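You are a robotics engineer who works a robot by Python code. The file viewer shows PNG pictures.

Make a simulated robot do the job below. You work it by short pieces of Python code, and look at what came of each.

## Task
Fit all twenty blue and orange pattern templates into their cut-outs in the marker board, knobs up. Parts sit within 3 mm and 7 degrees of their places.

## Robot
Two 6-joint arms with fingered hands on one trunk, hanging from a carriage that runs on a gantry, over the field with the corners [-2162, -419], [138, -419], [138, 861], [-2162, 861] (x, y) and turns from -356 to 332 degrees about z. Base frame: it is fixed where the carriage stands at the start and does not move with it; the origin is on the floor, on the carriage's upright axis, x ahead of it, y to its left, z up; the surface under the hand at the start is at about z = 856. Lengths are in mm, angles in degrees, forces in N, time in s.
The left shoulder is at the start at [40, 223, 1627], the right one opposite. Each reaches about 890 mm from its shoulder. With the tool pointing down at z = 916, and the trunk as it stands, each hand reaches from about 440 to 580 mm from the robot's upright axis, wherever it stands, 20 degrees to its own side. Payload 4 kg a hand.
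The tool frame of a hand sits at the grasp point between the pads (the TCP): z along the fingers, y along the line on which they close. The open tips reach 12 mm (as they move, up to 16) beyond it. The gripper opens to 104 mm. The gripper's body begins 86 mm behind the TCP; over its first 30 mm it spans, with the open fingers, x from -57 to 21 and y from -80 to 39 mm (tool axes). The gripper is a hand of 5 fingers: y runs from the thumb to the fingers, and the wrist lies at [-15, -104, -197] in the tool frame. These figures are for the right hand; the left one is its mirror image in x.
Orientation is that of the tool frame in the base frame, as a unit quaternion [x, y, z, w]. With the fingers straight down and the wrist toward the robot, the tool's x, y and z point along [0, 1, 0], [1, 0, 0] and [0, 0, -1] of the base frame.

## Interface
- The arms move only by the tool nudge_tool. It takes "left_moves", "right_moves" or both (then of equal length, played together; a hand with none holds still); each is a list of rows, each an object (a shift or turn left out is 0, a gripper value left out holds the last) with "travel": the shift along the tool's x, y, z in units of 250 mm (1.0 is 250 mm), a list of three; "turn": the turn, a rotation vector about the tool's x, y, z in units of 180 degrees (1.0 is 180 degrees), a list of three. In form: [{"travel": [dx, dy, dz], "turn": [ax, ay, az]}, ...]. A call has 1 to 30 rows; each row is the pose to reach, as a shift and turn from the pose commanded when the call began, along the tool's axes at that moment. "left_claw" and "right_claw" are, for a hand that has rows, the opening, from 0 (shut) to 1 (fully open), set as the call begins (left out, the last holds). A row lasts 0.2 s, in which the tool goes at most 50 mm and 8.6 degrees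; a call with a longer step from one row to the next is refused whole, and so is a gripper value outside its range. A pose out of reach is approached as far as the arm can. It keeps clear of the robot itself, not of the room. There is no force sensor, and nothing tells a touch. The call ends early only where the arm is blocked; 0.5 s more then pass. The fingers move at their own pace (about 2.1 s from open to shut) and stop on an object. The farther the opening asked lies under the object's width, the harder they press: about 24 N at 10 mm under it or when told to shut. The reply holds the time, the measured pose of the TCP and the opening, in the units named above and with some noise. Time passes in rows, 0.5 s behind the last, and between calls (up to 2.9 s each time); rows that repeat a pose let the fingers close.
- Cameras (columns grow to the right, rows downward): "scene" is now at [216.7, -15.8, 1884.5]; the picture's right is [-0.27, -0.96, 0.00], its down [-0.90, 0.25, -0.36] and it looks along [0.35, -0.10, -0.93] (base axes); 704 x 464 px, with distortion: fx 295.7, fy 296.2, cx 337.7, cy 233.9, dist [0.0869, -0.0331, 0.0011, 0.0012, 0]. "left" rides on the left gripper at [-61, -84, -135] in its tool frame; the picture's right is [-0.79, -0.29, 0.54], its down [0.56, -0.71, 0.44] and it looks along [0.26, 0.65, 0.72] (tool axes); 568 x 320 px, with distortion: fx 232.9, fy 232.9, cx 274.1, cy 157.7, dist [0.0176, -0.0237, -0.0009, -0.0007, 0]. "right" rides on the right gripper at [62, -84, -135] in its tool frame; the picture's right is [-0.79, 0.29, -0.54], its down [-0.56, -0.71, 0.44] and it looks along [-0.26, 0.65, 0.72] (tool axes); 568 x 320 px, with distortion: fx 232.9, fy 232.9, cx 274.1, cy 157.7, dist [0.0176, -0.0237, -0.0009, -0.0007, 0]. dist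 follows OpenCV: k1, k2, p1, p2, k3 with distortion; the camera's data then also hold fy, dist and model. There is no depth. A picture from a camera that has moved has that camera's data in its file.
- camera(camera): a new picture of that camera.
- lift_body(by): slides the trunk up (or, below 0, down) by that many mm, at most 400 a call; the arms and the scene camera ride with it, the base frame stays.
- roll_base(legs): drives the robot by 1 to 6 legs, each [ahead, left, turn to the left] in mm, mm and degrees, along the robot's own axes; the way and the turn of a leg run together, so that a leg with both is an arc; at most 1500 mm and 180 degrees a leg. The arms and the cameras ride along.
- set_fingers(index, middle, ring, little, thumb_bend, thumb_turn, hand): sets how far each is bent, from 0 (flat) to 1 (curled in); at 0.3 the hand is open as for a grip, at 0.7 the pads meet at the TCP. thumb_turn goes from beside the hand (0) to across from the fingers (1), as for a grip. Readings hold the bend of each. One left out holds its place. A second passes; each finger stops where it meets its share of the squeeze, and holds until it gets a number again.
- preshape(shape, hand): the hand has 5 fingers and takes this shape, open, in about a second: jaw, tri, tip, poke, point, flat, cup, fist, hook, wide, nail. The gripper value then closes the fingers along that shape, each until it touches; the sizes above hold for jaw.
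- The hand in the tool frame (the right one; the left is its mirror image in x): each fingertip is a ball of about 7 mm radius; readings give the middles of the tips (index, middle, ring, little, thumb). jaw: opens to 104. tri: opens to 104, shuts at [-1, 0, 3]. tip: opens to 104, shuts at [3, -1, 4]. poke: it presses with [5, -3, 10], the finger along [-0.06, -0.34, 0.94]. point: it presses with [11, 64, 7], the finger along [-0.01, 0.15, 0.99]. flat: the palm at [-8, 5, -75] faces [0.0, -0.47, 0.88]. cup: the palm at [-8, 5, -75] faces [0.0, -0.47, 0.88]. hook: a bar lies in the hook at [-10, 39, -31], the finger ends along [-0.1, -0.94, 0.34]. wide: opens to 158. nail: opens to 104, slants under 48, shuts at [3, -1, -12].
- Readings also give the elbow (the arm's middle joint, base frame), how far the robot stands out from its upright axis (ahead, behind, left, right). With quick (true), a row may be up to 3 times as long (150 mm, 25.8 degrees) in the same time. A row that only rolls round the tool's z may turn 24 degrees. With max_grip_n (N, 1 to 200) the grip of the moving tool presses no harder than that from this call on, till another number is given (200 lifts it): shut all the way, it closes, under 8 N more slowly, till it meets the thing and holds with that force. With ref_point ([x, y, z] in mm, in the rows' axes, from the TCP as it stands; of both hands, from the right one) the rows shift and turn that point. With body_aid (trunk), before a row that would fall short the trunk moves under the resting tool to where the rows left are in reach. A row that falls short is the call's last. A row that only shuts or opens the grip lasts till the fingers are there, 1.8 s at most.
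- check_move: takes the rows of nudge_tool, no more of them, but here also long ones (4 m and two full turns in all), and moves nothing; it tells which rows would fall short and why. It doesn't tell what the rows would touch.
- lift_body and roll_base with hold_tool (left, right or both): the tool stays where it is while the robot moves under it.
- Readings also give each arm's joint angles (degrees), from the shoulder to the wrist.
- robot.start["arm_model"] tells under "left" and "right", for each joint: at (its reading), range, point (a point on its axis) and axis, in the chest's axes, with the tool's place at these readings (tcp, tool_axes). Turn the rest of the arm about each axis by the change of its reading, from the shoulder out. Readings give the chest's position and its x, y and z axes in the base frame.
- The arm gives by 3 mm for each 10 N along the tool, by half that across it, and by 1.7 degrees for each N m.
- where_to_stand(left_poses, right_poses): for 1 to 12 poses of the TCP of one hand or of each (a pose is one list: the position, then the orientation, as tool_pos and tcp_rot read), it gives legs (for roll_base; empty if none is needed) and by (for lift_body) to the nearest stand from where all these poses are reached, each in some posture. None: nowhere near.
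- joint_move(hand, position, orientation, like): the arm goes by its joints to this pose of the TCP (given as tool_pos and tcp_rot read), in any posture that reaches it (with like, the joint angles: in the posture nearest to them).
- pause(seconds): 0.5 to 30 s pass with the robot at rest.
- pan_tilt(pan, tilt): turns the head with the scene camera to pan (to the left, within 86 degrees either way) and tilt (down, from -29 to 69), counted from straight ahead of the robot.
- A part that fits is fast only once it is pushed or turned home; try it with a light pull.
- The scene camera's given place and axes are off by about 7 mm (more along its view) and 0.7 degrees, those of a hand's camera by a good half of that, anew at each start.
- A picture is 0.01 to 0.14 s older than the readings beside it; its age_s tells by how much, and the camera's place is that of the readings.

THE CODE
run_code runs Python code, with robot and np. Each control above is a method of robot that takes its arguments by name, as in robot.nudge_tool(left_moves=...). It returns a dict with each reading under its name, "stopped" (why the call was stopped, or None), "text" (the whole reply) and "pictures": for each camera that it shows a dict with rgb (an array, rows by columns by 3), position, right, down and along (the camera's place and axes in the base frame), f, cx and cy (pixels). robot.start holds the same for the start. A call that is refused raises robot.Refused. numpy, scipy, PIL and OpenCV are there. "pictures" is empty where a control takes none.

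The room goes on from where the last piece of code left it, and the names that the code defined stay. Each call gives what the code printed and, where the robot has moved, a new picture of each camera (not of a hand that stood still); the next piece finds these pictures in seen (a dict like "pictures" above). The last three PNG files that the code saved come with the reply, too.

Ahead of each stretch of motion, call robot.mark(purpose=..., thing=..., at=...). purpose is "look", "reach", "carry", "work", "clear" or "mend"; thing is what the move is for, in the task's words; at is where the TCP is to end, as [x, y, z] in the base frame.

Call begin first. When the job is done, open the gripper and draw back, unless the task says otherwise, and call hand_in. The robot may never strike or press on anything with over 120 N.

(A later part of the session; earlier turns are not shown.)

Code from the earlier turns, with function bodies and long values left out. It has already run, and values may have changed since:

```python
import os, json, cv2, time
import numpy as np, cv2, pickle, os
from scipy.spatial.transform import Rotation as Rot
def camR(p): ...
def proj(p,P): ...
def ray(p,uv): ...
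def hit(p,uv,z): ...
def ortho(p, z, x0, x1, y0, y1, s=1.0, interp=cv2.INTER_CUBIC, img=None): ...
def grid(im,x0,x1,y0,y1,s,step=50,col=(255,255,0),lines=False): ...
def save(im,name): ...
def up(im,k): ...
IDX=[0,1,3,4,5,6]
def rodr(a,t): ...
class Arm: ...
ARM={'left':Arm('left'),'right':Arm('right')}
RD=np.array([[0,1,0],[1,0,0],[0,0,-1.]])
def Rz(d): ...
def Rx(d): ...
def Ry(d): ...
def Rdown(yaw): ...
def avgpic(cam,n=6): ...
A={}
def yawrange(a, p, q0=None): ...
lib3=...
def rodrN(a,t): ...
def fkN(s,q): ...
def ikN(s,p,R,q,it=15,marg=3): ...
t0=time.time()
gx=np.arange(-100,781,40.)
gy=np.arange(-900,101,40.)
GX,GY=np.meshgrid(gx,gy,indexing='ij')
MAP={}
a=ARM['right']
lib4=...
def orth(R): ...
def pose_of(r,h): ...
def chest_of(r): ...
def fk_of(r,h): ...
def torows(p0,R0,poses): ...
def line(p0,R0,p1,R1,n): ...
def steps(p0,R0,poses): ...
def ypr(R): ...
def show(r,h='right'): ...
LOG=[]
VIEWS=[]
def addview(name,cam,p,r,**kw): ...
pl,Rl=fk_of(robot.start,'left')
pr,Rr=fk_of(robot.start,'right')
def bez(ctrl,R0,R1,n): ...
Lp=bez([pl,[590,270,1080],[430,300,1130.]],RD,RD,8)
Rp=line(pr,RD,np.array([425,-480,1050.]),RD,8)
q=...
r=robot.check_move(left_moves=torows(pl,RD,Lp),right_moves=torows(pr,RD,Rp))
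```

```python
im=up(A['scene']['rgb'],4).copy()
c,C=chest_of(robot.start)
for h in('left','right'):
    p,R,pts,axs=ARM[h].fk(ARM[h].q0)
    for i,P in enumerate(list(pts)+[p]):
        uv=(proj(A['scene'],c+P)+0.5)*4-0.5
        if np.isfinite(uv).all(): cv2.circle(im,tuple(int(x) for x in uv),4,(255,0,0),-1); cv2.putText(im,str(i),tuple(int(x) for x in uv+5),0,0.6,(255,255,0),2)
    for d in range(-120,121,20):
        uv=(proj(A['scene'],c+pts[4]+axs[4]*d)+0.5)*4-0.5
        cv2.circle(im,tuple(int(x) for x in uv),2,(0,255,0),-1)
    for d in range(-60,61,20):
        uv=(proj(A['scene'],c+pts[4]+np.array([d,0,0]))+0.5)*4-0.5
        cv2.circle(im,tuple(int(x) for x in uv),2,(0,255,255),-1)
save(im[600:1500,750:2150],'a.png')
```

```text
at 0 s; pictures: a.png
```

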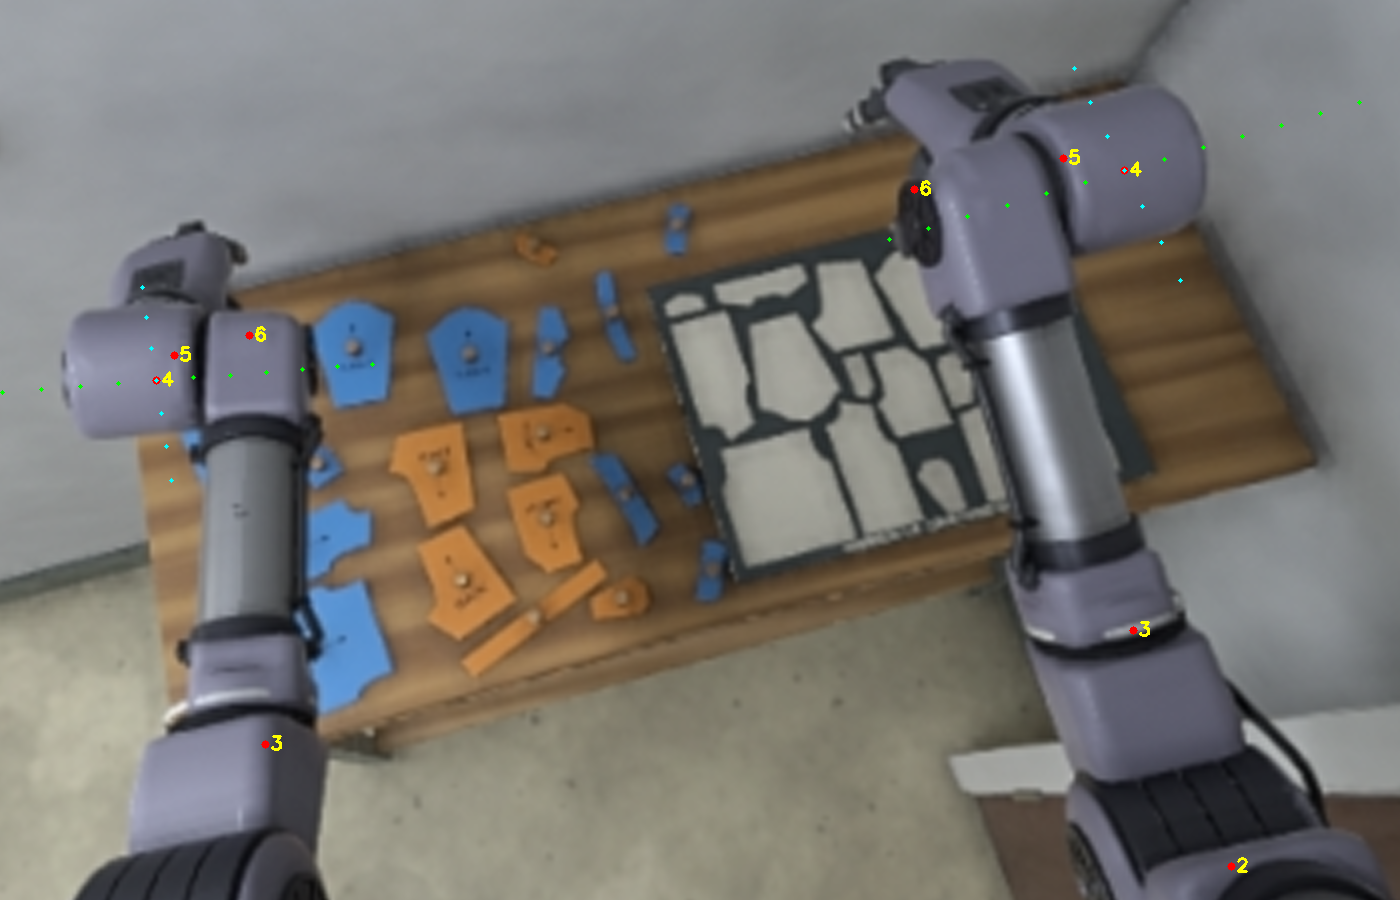

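```python
robot.mark(purpose='look',thing='marker board cut-outs and templates',at=[425,-480,1050])
r=robot.preshape(shape='tri',hand='right'); LOG.append(r); print(r['right_fingertips'],r['right_bend'],r['right_opening']); show(r)
r=robot.nudge_tool(left_moves=torows(pl,RD,Lp),right_moves=torows(pr,RD,Rp),right_claw=0.3); LOG.append(r)
print(r['text']); show(r); show(r,'left'); print(r['pictures'].keys())
for c in('scene','left','right'):
    p,ps=avgpic(c,8); addview('v1',c,p,r); print(c,p['position'],p['right'],p['down'],p['along'],np.std([q['position'] for q in ps],0))
box=(280,780,-700,340)
for v,n in zip(VIEWS[-3:],'abc'): save(grid(ortho(v,856,*box,1.4),*box,1.4),n+'.png')
```

```text
[[10.6, 58.5, 2.7], [-10.4, 59.1, 3.6], [-25.8, -6.5, -50.5], [-41.5, -10.3, -54.6], [-0.1, -58.8, 2.1]] [0.3, 0.3, 0.92, 0.92, 0.3, 0.98] 103.7
t 0.9 stopped None right pos [ 529.2 -322.2 1174.6] ypr [0. 0. 0.] | fk [ 528.2 -320.6 1174.3] [ 0.04  0.03 -0.01] | open 103.7 q [8.7, 9.3, 0.0, 100.9, 8.6, -72.5, 1.8]
t: 3.0
left_tool_pos: [428.6, 298.8, 1129.0]
left_tcp_rot: [0.707, 0.707, 0.001, 0.001]
left_opening: 103.8
left_shape: jaw
left_bend: [0.3, 0.3, 0.3, 0.3, 0.3, 0.98]
left_fingertips: [[-11.7, 57.9, 2.6], [10.0, 58.9, 4.1], [31.1, 59.2, 0.0], [55.0, 55.1, -18.0], [0.3, -59.7, 2.2]]
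left_joint angles: [-9.4, 6.2, 0.0, 112.6, 4.7, -65.9, 2.6]
left_elbow: [12.6, 260.1, 1285.5]
right_tool_pos: [425.1, -479.1, 1050.1]
right_tcp_rot: [0.707, 0.707, 0.0, 0.0]
right_opening: 31.0
right_shape: tri
right_bend: [0.58, 0.58, 0.95, 0.96, 0.59, 1.0]
right_fingertips: [[8.2, 23.3, 4.2], [-10.2, 21.9, 3.9], [-25.5, -6.0, -54.9], [-41.2, -10.6, -62.2], [1.7, -23.0, 2.1]]
right_joint angles: [-8.7, 32.2, 0.0, 86.8, 34.2, -41.6, -2.6]
right_elbow: [23.9, -407.8, 1334.6]
left joints allow a turn about the tool's z of: [110.0, -70.0]
right joints allow a turn about the tool's z of: [170.0, -90.0]
trunk travel left (down, up): [-800.0, 0.0]
robot x, y, heading: [-4.1, -1.5, -0.1]
stands out: [505.0, 94.0, 361.0, 541.0]
chest position: [-0.1, 0.9, 1626.8]
chest axes: [[1.0, 0.0, 0.0002], [0.0, 1.0, 0.0], [-0.0002, 0.0, 1.0]]
head pan, tilt: [-15.6, 68.8]
t 3.0 stopped None right pos [ 425.1 -479.1 1050.1] ypr [0. 0. 0.] | fk [ 425.2 -478.  1049.4] [ 0.   -0.04  0.1 ] | open 31.0 q [-8.7, 32.2, 0.0, 86.8, 34.2, -41.6, -2.6]
t 3.0 stopped None left pos [ 428.6  298.8 1129. ] ypr [ 0.   -0.16  0.  ] | fk [ 429.   298.6 1129.7] [-0.01 -0.21 -0.04] | open 103.8 q [-9.4, 6.2, 0.0, 112.6, 4.7, -65.9, 2.6]
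dict_keys([])
scene [ 216.8  -15.8 1884.6] [-0.2687 -0.9632  0.    ] [-0.8977  0.2504 -0.3625] [ 0.3492 -0.0974 -0.932 ] [2.84217094e-14 1.77635684e-15 2.27373675e-13]
left [ 345.9  236.4 1264.3] [-0.2881 -0.7875 -0.545 ] [-0.7046  0.5597 -0.4362] [ 0.6484  0.2583 -0.7161] [5.68434189e-14 2.84217094e-14 0.00000000e+00]
right [ 339.6 -416.5 1185.2] [ 0.2879 -0.7893  0.5424] [-0.706  -0.5576 -0.4368] [ 0.6472 -0.2572 -0.7177] [5.68434189e-14 0.00000000e+00 0.00000000e+00]
at 3 s; pictures: scene, right, left, a.png, b.png, c.png
```

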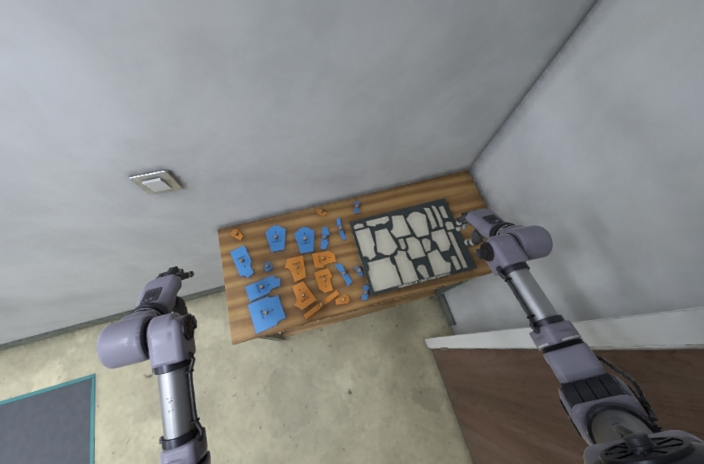

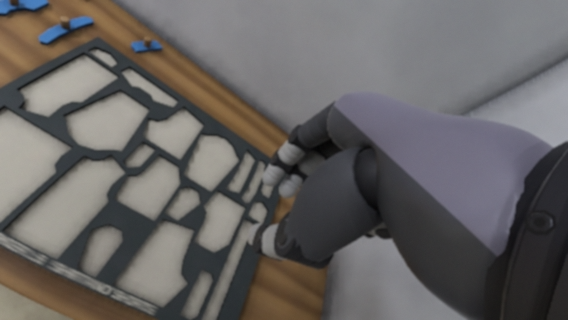

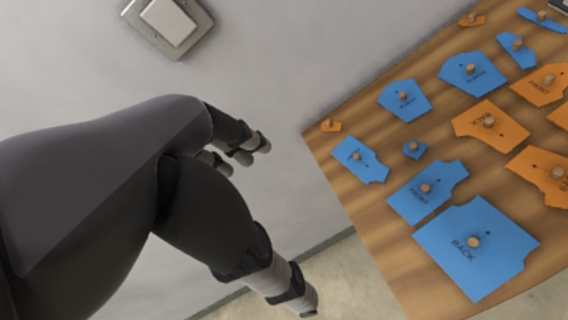

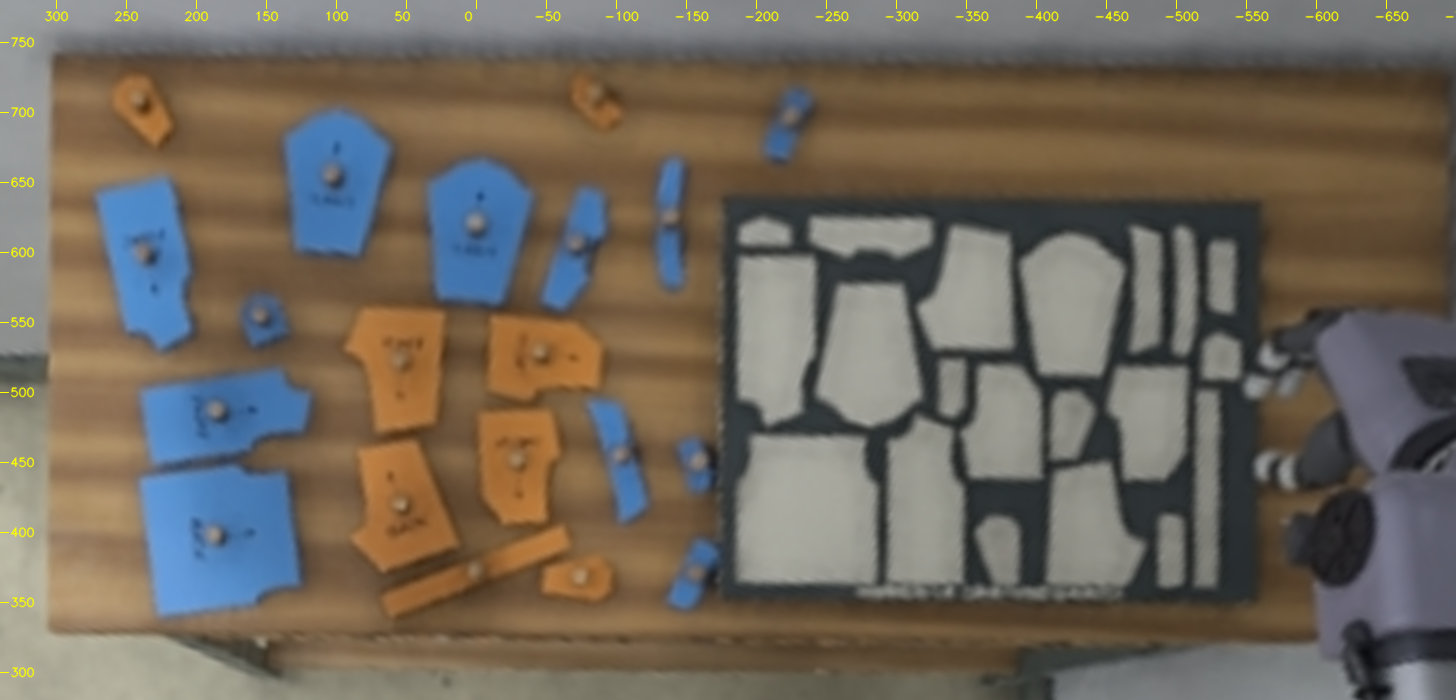

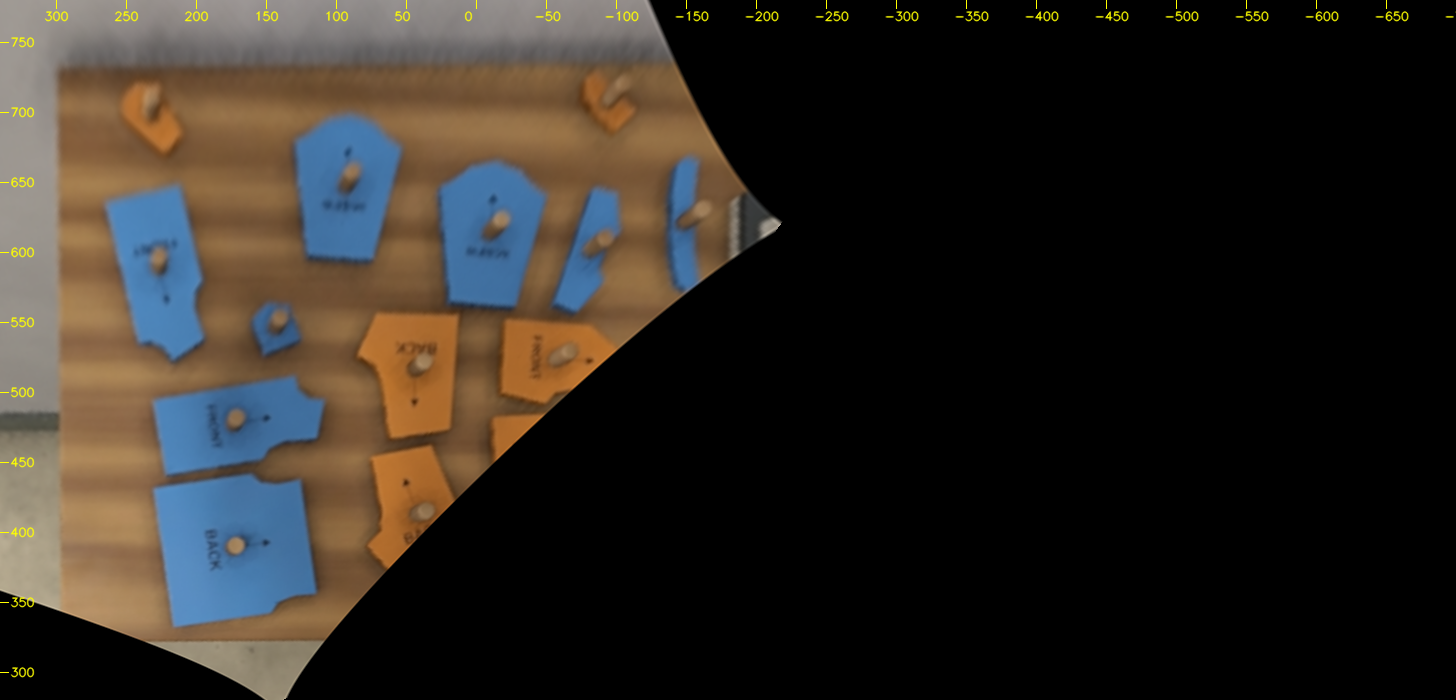

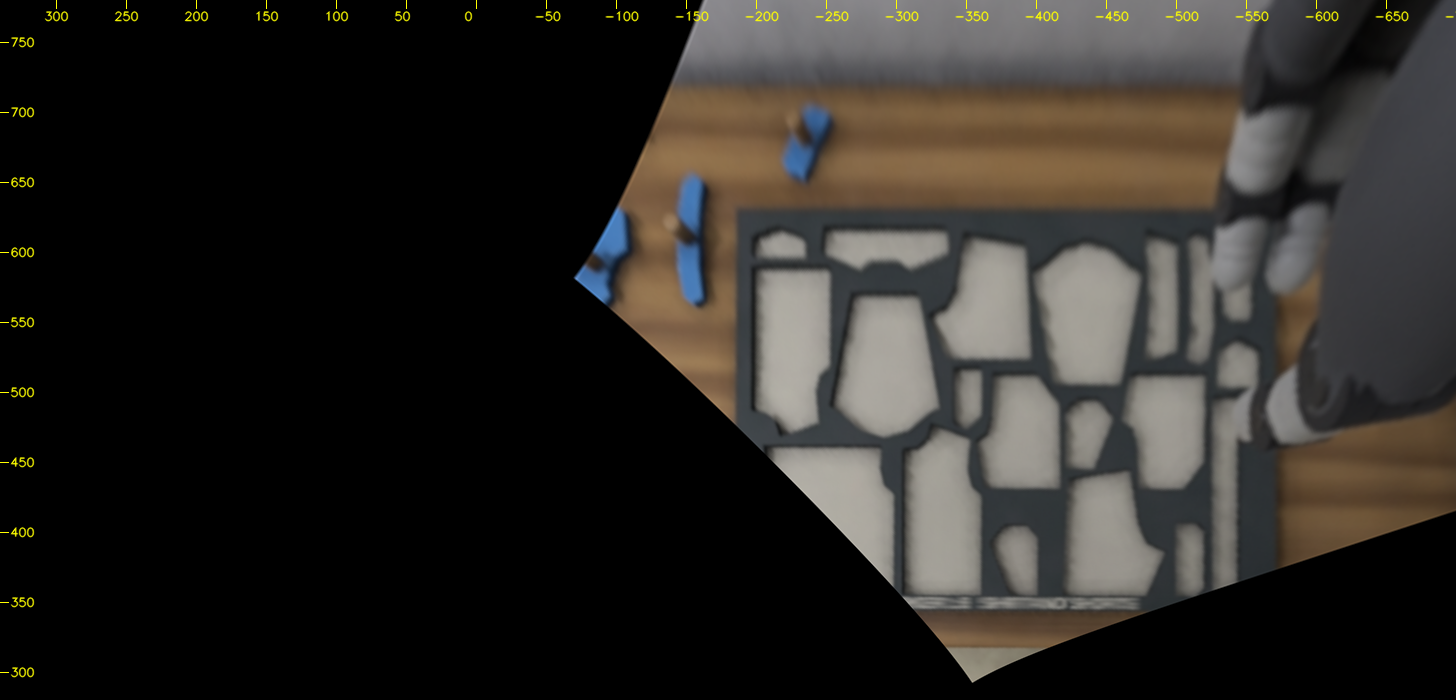

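```python
def V(name,cam='right'):
    return [v for v in VIEWS if v['name']==name and v['cam']==cam][-1]
def gam(im,g=0.6): return (255*(im/255.)**g).astype(np.uint8)
box=(335,640,-585,-175)
save(grid(gam(ortho(V('v1'),856,*box,3.6),0.7),*box,3.6,step=20),'a.png')
save(grid(ortho(V('v1','scene'),856,*box,3.6),*box,3.6,step=20),'b.png')
save(up(gam(V('v1')['rgb'][:,:330],0.7),4),'c.png')
```

```text
at 3 s; pictures: a.png, b.png, c.png
```

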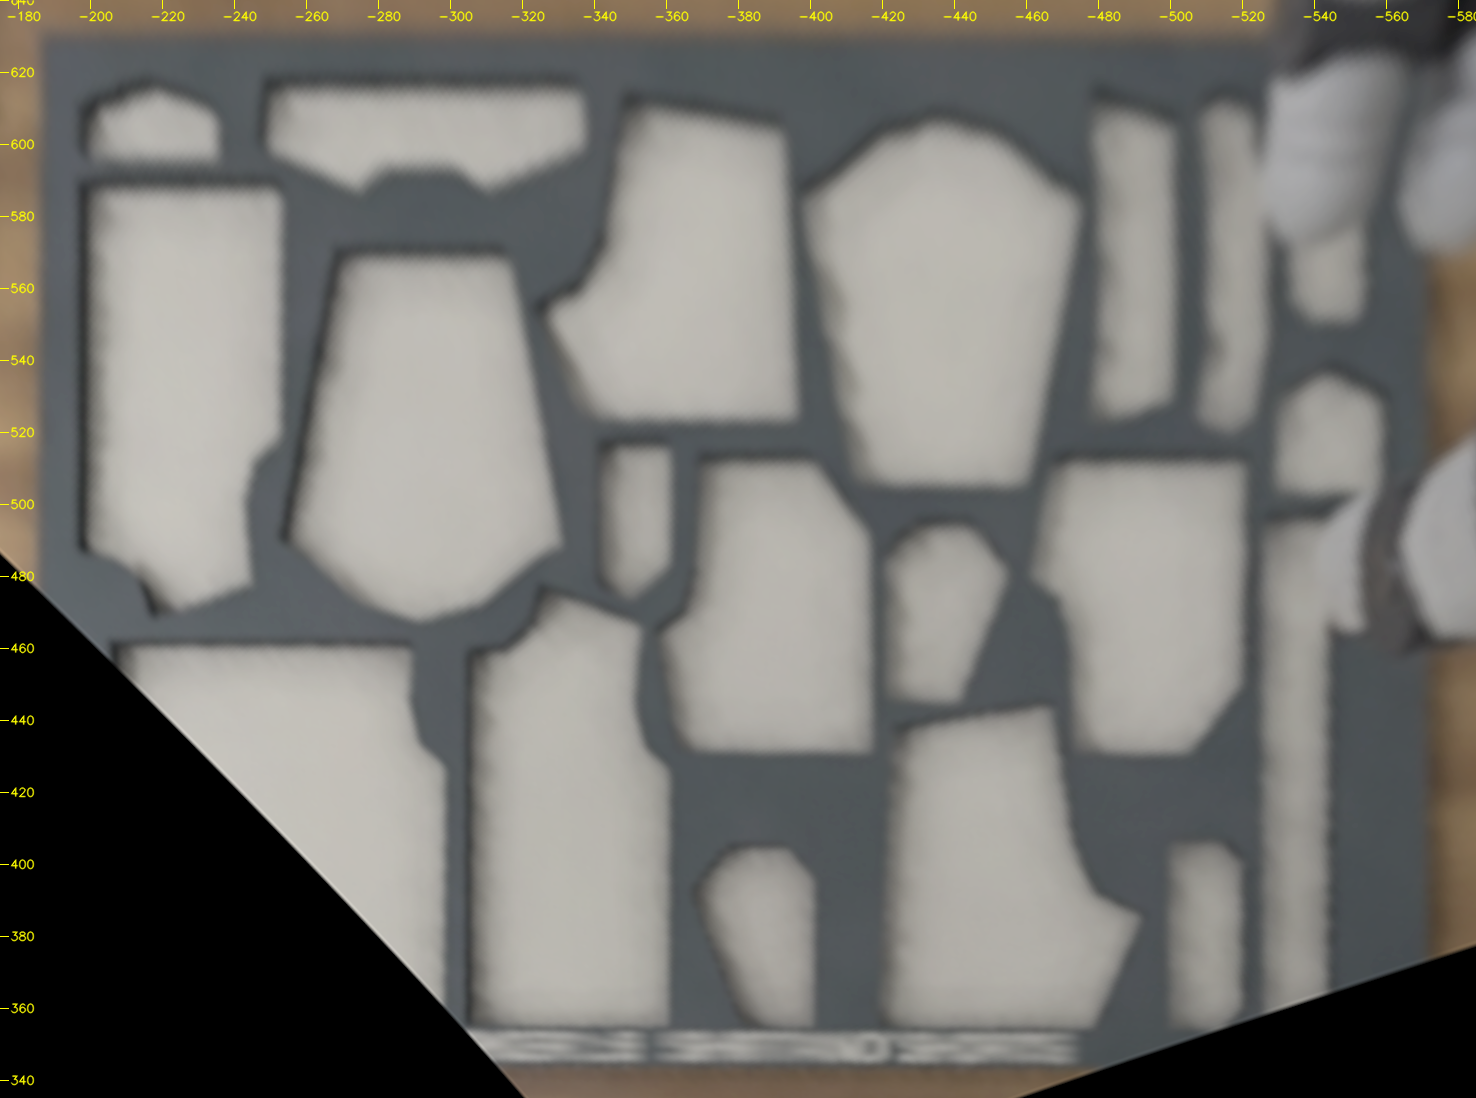

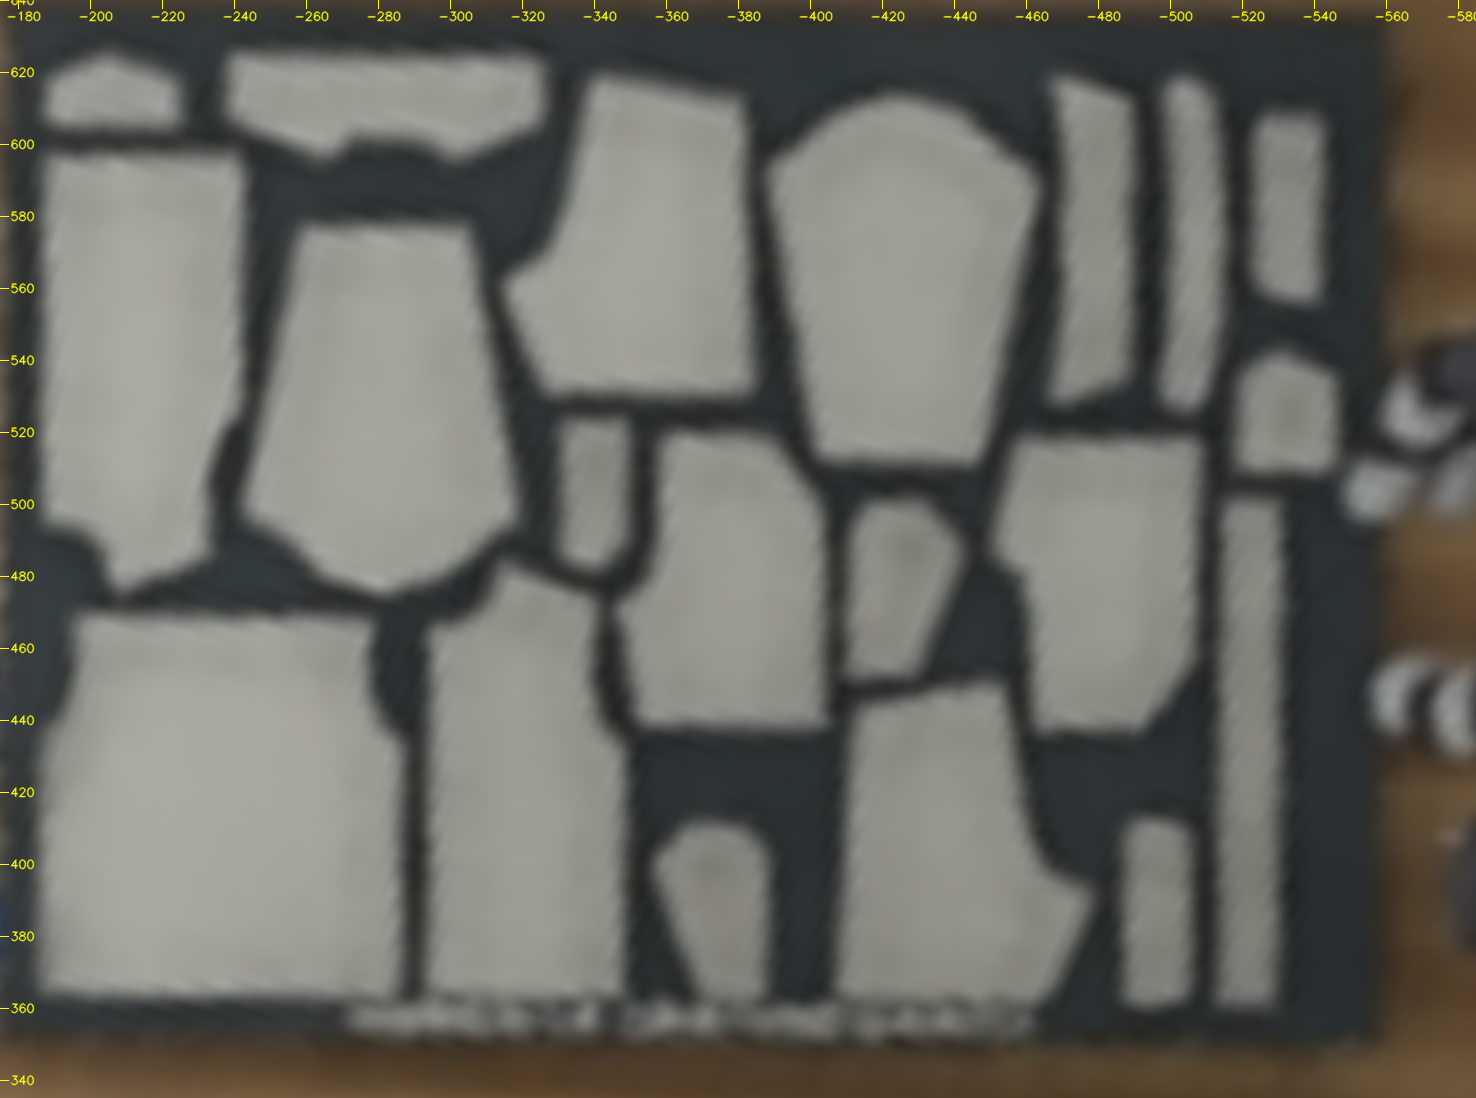

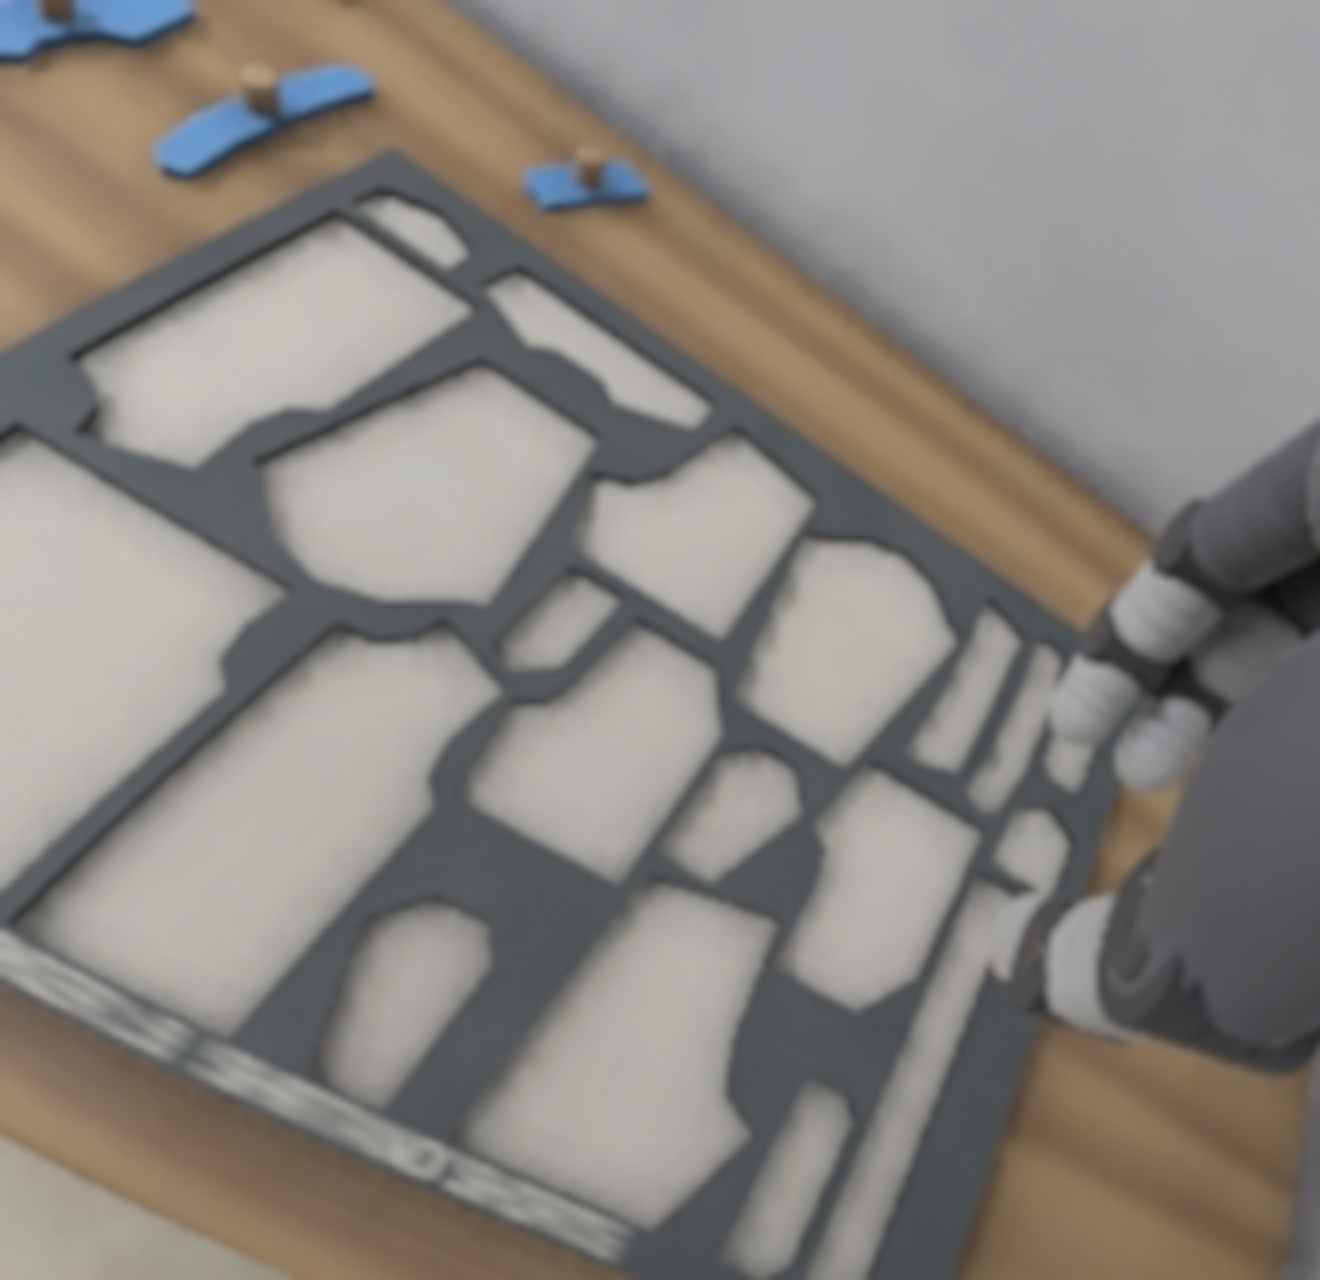

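```python
t0=time.time()
gx=np.arange(-60,741,20.); gy=np.arange(-860,-59,20.); gyaw=np.arange(-260,201,10.)
GX,GY=np.meshgrid(gx,gy,indexing='ij'); a=ARM['right']
def buildmap(cz,z=890.):
    p=np.stack([GX.ravel(),GY.ravel(),np.full(GX.size,z-cz)],1); N=len(p)
    az=np.clip(np.round(np.degrees(np.arctan2(p[:,1]+223,p[:,0]-40))/10)*10,-90,30)
    q=np.tile(a.q0,(N,1)); p0=np.array([529,-322,-452.])
    for f in np.linspace(0.1,1,10):
        q,n,J=ikN(a,p0+(p-p0)*f,rodrN([0,0,1],np.radians(az*f))@RD,q,it=4 if f<1 else 20)
    Q=np.full((N,len(gyaw),6),np.nan); S=np.zeros((N,len(gyaw)))
    ok0=n<0.5
    for sg in(-1,1):
        qq=q.copy(); ok=ok0.copy()
        for k in range(0,18):
            i=np.where(ok)[0]
            if not len(i): break
            yw=az[i]+sg*10*k
            q2,n,J=ikN(a,p[i],rodrN([0,0,1],np.radians(yw))@RD,qq[i],it=6)
            g=(n<0.5)&(np.abs(q2-qq[i]).max(1)<30)&(q2[:,2]>14)&(yw>=gyaw[0])&(yw<=gyaw[-1])
            ok[i]=g; qq[i[g]]=q2[g]; j=((yw[g]-gyaw[0])/10).round().astype(int)
            Q[i[g],j]=q2[g]; S[i[g],j]=np.linalg.svd(J[g],compute_uv=False)[:,-1]
    return Q.reshape(GX.shape+(len(gyaw),6)),S.reshape(GX.shape+(len(gyaw),))
MAP={cz:buildmap(cz) for cz in(1530,1490,1450,1410)}
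print(time.time()-t0)
def good(Q,S):
    with np.errstate(invalid='ignore'):
        return (Q[...,1]>-3)&(Q[...,2]>24)&(Q[...,2]<138)&(np.abs(Q[...,3])<155)&(np.abs(Q[...,4])<108)&(np.abs(Q[...,5])<162)&(S>30)
GOOD={cz:good(*MAP[cz]) for cz in MAP}
print(np.nanpercentile(MAP[1490][1][MAP[1490][1]>0],[5,25,50,75,95]))
JOB0={'pocketA':((700,233),(468,-432),-30),'frontA':((588,229),(532,-224),-11),'bpocket':((545,144),(517,-543),120),'frontB':((476,174),(410,-331),82),
'back':((388,173),(405,-247),83),'sleeveA':((645,92),(552,-436),2),'sleeveB':((610,-10),(520,-292),187),'obackA':((513,42),(392,-449),180),'obackB':((412,42),(562,-367),-12),
'waist':((364,-10),(425,-535),69),'ofrontA':((519,-57),(472,-493),-90),'ofrontB':((443,-41),(470,-390),180),'pocketB':((360,-86),(380,-386),90),'yoke':((597,-82),(603,-293),-72),
'collar':((446,-114),(567,-490),170),'stand':((613,-149),(565,-519),180),'fly':((702,-96),(496,-351),140),'cuffA':((683,-235),(576,-544),20),'placket':((441,-170),(604,-217),80),'cuffB':((363,-168),(380,-510),20)}
yw=np.arange(-180,181,10.)
def feas(cz,bx,by,H,P):
    d=Rz(-H)[:2,:2]@(np.array(P,float)-[bx,by]); i=int(round((d[0]-gx[0])/20)); j=int(round((d[1]-gy[0])/20))
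    if not(0<=i<len(gx) and 0<=j<len(gy)): return np.zeros(len(yw),bool)
    k=((yw-H-gyaw[0])/10).round().astype(int); ok=(k>=0)&(k<len(gyaw)); f=np.zeros(len(yw),bool); f[ok]=GOOD[cz][i,j,k[ok]]
    c,s=np.cos(np.radians(yw)),np.sin(np.radians(yw))
    for tx,ty,rad in[(-15,-104,95),(62,-84,35)]:
        f&=(P[0]+ty*c-tx*s+rad<735)&(P[1]+ty*s+tx*c-rad>-710)
    return f
def pair(f1,f2,d):
    n=0
    for dd in(d,d-360,d+360):
        k=int(round(dd/10))
        if abs(dd)<=200:
            n+=(f1[:len(yw)-k]&f2[k:]).sum() if k>=0 else (f1[-k:]&f2[:len(yw)+k]).sum()
    return n
res=[]
for cz in MAP:
  for H in(10,20,30,40,50,60,70):
    for bx in(-100,-60,-20,20,60,100,130):
        cnt={}
        for by in range(-260,341,30):
            cnt[by]={n for n,(p1,p2,d) in JOB0.items() if pair(feas(cz,bx,by,H,p1),feas(cz,bx,by,H,p2),d)>=3}
        b=max(cnt,key=lambda k:len(cnt[k])); un=set().union(*cnt.values())
        res.append((len(cnt[b]),len(un),cz,H,bx,b,sorted(set(JOB0)-cnt[b])))
res.sort(reverse=True)
for x in res[:15]: print(x)
print(time.time()-t0)
```

```text
7.710852384567261
[ 25.90945176  54.87767947  73.94208905  86.34057103 101.30509184]
(11, 13, 1530, 50, -20, -230, ['back', 'bpocket', 'cuffB', 'frontA', 'frontB', 'pocketA', 'pocketB', 'sleeveA', 'waist'])
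(11, 13, 1490, 40, -20, -110, ['back', 'bpocket', 'cuffB', 'frontA', 'frontB', 'pocketA', 'pocketB', 'sleeveA', 'waist'])
(11, 13, 1450, 50, -60, -230, ['back', 'bpocket', 'cuffB', 'frontA', 'frontB', 'pocketA', 'pocketB', 'sleeveA', 'waist'])
(11, 13, 1450, 40, -60, -140, ['back', 'bpocket', 'cuffB', 'frontA', 'frontB', 'pocketA', 'pocketB', 'sleeveA', 'waist'])
(10, 15, 1490, 30, 60, 160, ['back', 'bpocket', 'cuffA', 'fly', 'frontA', 'frontB', 'pocketA', 'pocketB', 'stand', 'waist'])
(10, 14, 1530, 30, 20, -50, ['back', 'bpocket', 'cuffB', 'frontA', 'frontB', 'obackB', 'pocketA', 'pocketB', 'sleeveA', 'waist'])
(10, 14, 1490, 30, 20, -50, ['back', 'bpocket', 'cuffB', 'frontA', 'frontB', 'obackB', 'pocketA', 'pocketB', 'sleeveA', 'waist'])
(10, 14, 1490, 30, -20, -50, ['back', 'bpocket', 'cuffB', 'frontA', 'frontB', 'obackB', 'pocketA', 'pocketB', 'sleeveA', 'waist'])
(10, 14, 1450, 40, -20, -140, ['back', 'bpocket', 'cuffB', 'frontA', 'frontB', 'obackB', 'pocketA', 'pocketB', 'sleeveB', 'waist'])
(10, 14, 1450, 40, -100, -110, ['back', 'bpocket', 'cuffA', 'cuffB', 'frontA', 'frontB', 'pocketA', 'pocketB', 'sleeveA', 'waist'])
(10, 14, 1450, 30, 20, -50, ['back', 'bpocket', 'cuffB', 'frontA', 'frontB', 'obackB', 'pocketA', 'pocketB', 'sleeveA', 'waist'])
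(10, 14, 1450, 30, -20, -50, ['back', 'bpocket', 'cuffB', 'frontA', 'frontB', 'obackB', 'pocketA', 'pocketB', 'sleeveA', 'waist'])
(10, 14, 1450, 30, -60, -50, ['back', 'bpocket', 'cuffB', 'frontA', 'frontB', 'obackB', 'pocketA', 'pocketB', 'sleeveA', 'waist'])
(10, 14, 1450, 20, 20, 40, ['back', 'bpocket', 'cuffB', 'frontA', 'frontB', 'obackB', 'pocketA', 'pocketB', 'sleeveA', 'waist'])
(10, 13, 1490, 50, -20, -230, ['back', 'bpocket', 'cuffB', 'frontA', 'frontB', 'placket', 'pocketA', 'pocketB', 'sleeveA', 'waist'])
23.392868757247925
at 3 s; pictures: none, as the robot has not moved
```

```python
def base_of(r):
    c,C=chest_of(r); return np.array([c[0],c[1],np.degrees(np.arctan2(C[1,0],C[0,0]))])
def leg_to(r,tgt):
    b=base_of(r); th=np.radians(tgt[2]-b[2]); d=Rz(-b[2])[:2,:2]@(np.array(tgt[:2],float)-b[:2])
    if abs(th)>1e-4:
        Vm=np.array([[np.sin(th),-(1-np.cos(th))],[1-np.cos(th),np.sin(th)]])/th; d=np.linalg.solve(Vm,d)
    return [float(d[0]),float(d[1]),float(np.degrees(th))]
def snap(name,r,n=10,scene=False):
    p,_=avgpic('right',n); v=addview(name,'right',p,r)
    if scene: p,_=avgpic('scene',3); addview(name,'scene',p,r)
    return v
robot.mark(purpose='look',thing='marker board cut-outs, on the way to the first template',at=[638,-221,913])
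r=robot.lift_body(by=-137); LOG.append(r); show(r); print(r['chest position']); v2=snap('v2',r,scene=True)
r=robot.roll_base(legs=[leg_to(r,(10,-24,16))]); LOG.append(r); show(r); print(base_of(r),r['robot x, y, heading']); v3=snap('v3',r,scene=True)
r=robot.roll_base(legs=[leg_to(r,(20,-50,33))]); LOG.append(r); show(r); print(base_of(r),r['robot x, y, heading']); v4=snap('v4',r,scene=True)
print(r['text'])
for v,n in zip((v2,v3,v4),'abc'): save(up(gam(v['rgb'][:,:380],0.75),3),n+'.png'); print(v['position'])
```

```text
t 5.2 stopped None right pos [ 424.2 -479.4  913. ] ypr [0. 0. 0.] | fk [ 424.4 -479.4  912.8] [ 0.01  0.01 -0.06] | open 30.9 q [-8.8, 32.3, 0.0, 87.0, 34.0, -41.7, -2.4]
[-0.6, 0.0, 1489.4]
t 6.7 stopped None right pos [ 549.1 -370.1  912.2] ypr [15.85  0.    0.  ] | fk [ 549.2 -369.8  913.6] [15.82  0.1  -0.03] | open 30.9 q [-8.8, 32.2, 0.0, 86.9, 34.0, -41.7, -2.5]
[ 10.5        -24.5         15.80136972] [8.6, -22.2, 15.7]
t 8.3 stopped None right pos [ 636.8 -219.9  912.3] ypr [33.03  0.    0.  ] | fk [ 636.8 -219.6  912.9] [ 3.302e+01  1.000e-01 -3.000e-02] | open 30.9 q [-8.8, 32.2, 0.0, 86.9, 34.0, -41.7, -2.5]
[ 20.1        -49.          32.99720584] [23.4, -51.5, 33.1]
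t: 8.3
left_tool_pos: [217.7, 433.7, 992.3]
left_tcp_rot: [0.477, 0.879, -0.001, 0.0]
left_opening: 103.8
left_shape: jaw
left_bend: [0.3, 0.3, 0.3, 0.3, 0.3, 0.98]
left_fingertips: [[-11.7, 57.9, 2.6], [10.0, 58.9, 4.1], [31.1, 59.2, 0.0], [55.0, 55.1, -18.0], [0.3, -59.7, 2.2]]
left_joint angles: [-9.3, 6.2, 0.0, 112.5, 4.7, -66.2, 2.6]
left_elbow: [-109.5, 173.3, 1149.5]
right_tool_pos: [636.8, -219.9, 912.3]
right_tcp_rot: [0.477, 0.879, 0.0, 0.0]
right_opening: 30.9
right_shape: tri
right_bend: [0.58, 0.58, 0.95, 0.96, 0.59, 1.0]
right_fingertips: [[8.2, 23.3, 4.2], [-10.0, 23.7, 4.3], [-25.5, -6.0, -54.9], [-41.2, -10.6, -62.2], [1.7, -23.0, 2.1]]
right_joint angles: [-8.8, 32.2, 0.0, 86.9, 34.0, -41.7, -2.5]
right_elbow: [262.9, -379.0, 1196.2]
trunk travel left (down, up): [-663.0, 137.0]
robot x, y, heading: [23.4, -51.5, 33.1]
stands out: [505.0, 94.0, 361.0, 541.0]
chest position: [20.1, -49.0, 1490.5]
chest axes: [[0.8387, 0.5446, -0.0001], [-0.5446, 0.8387, 0.0], [0.0001, 0.0, 1.0]]
head pan, tilt: [-15.6, 68.8]
[ 339.7 -416.9 1048.4]
[ 451.8 -332.2 1048.2]
[ 532.3 -213.  1048.3]
at 8 s; pictures: scene, right, left, a.png, b.png, c.png
```

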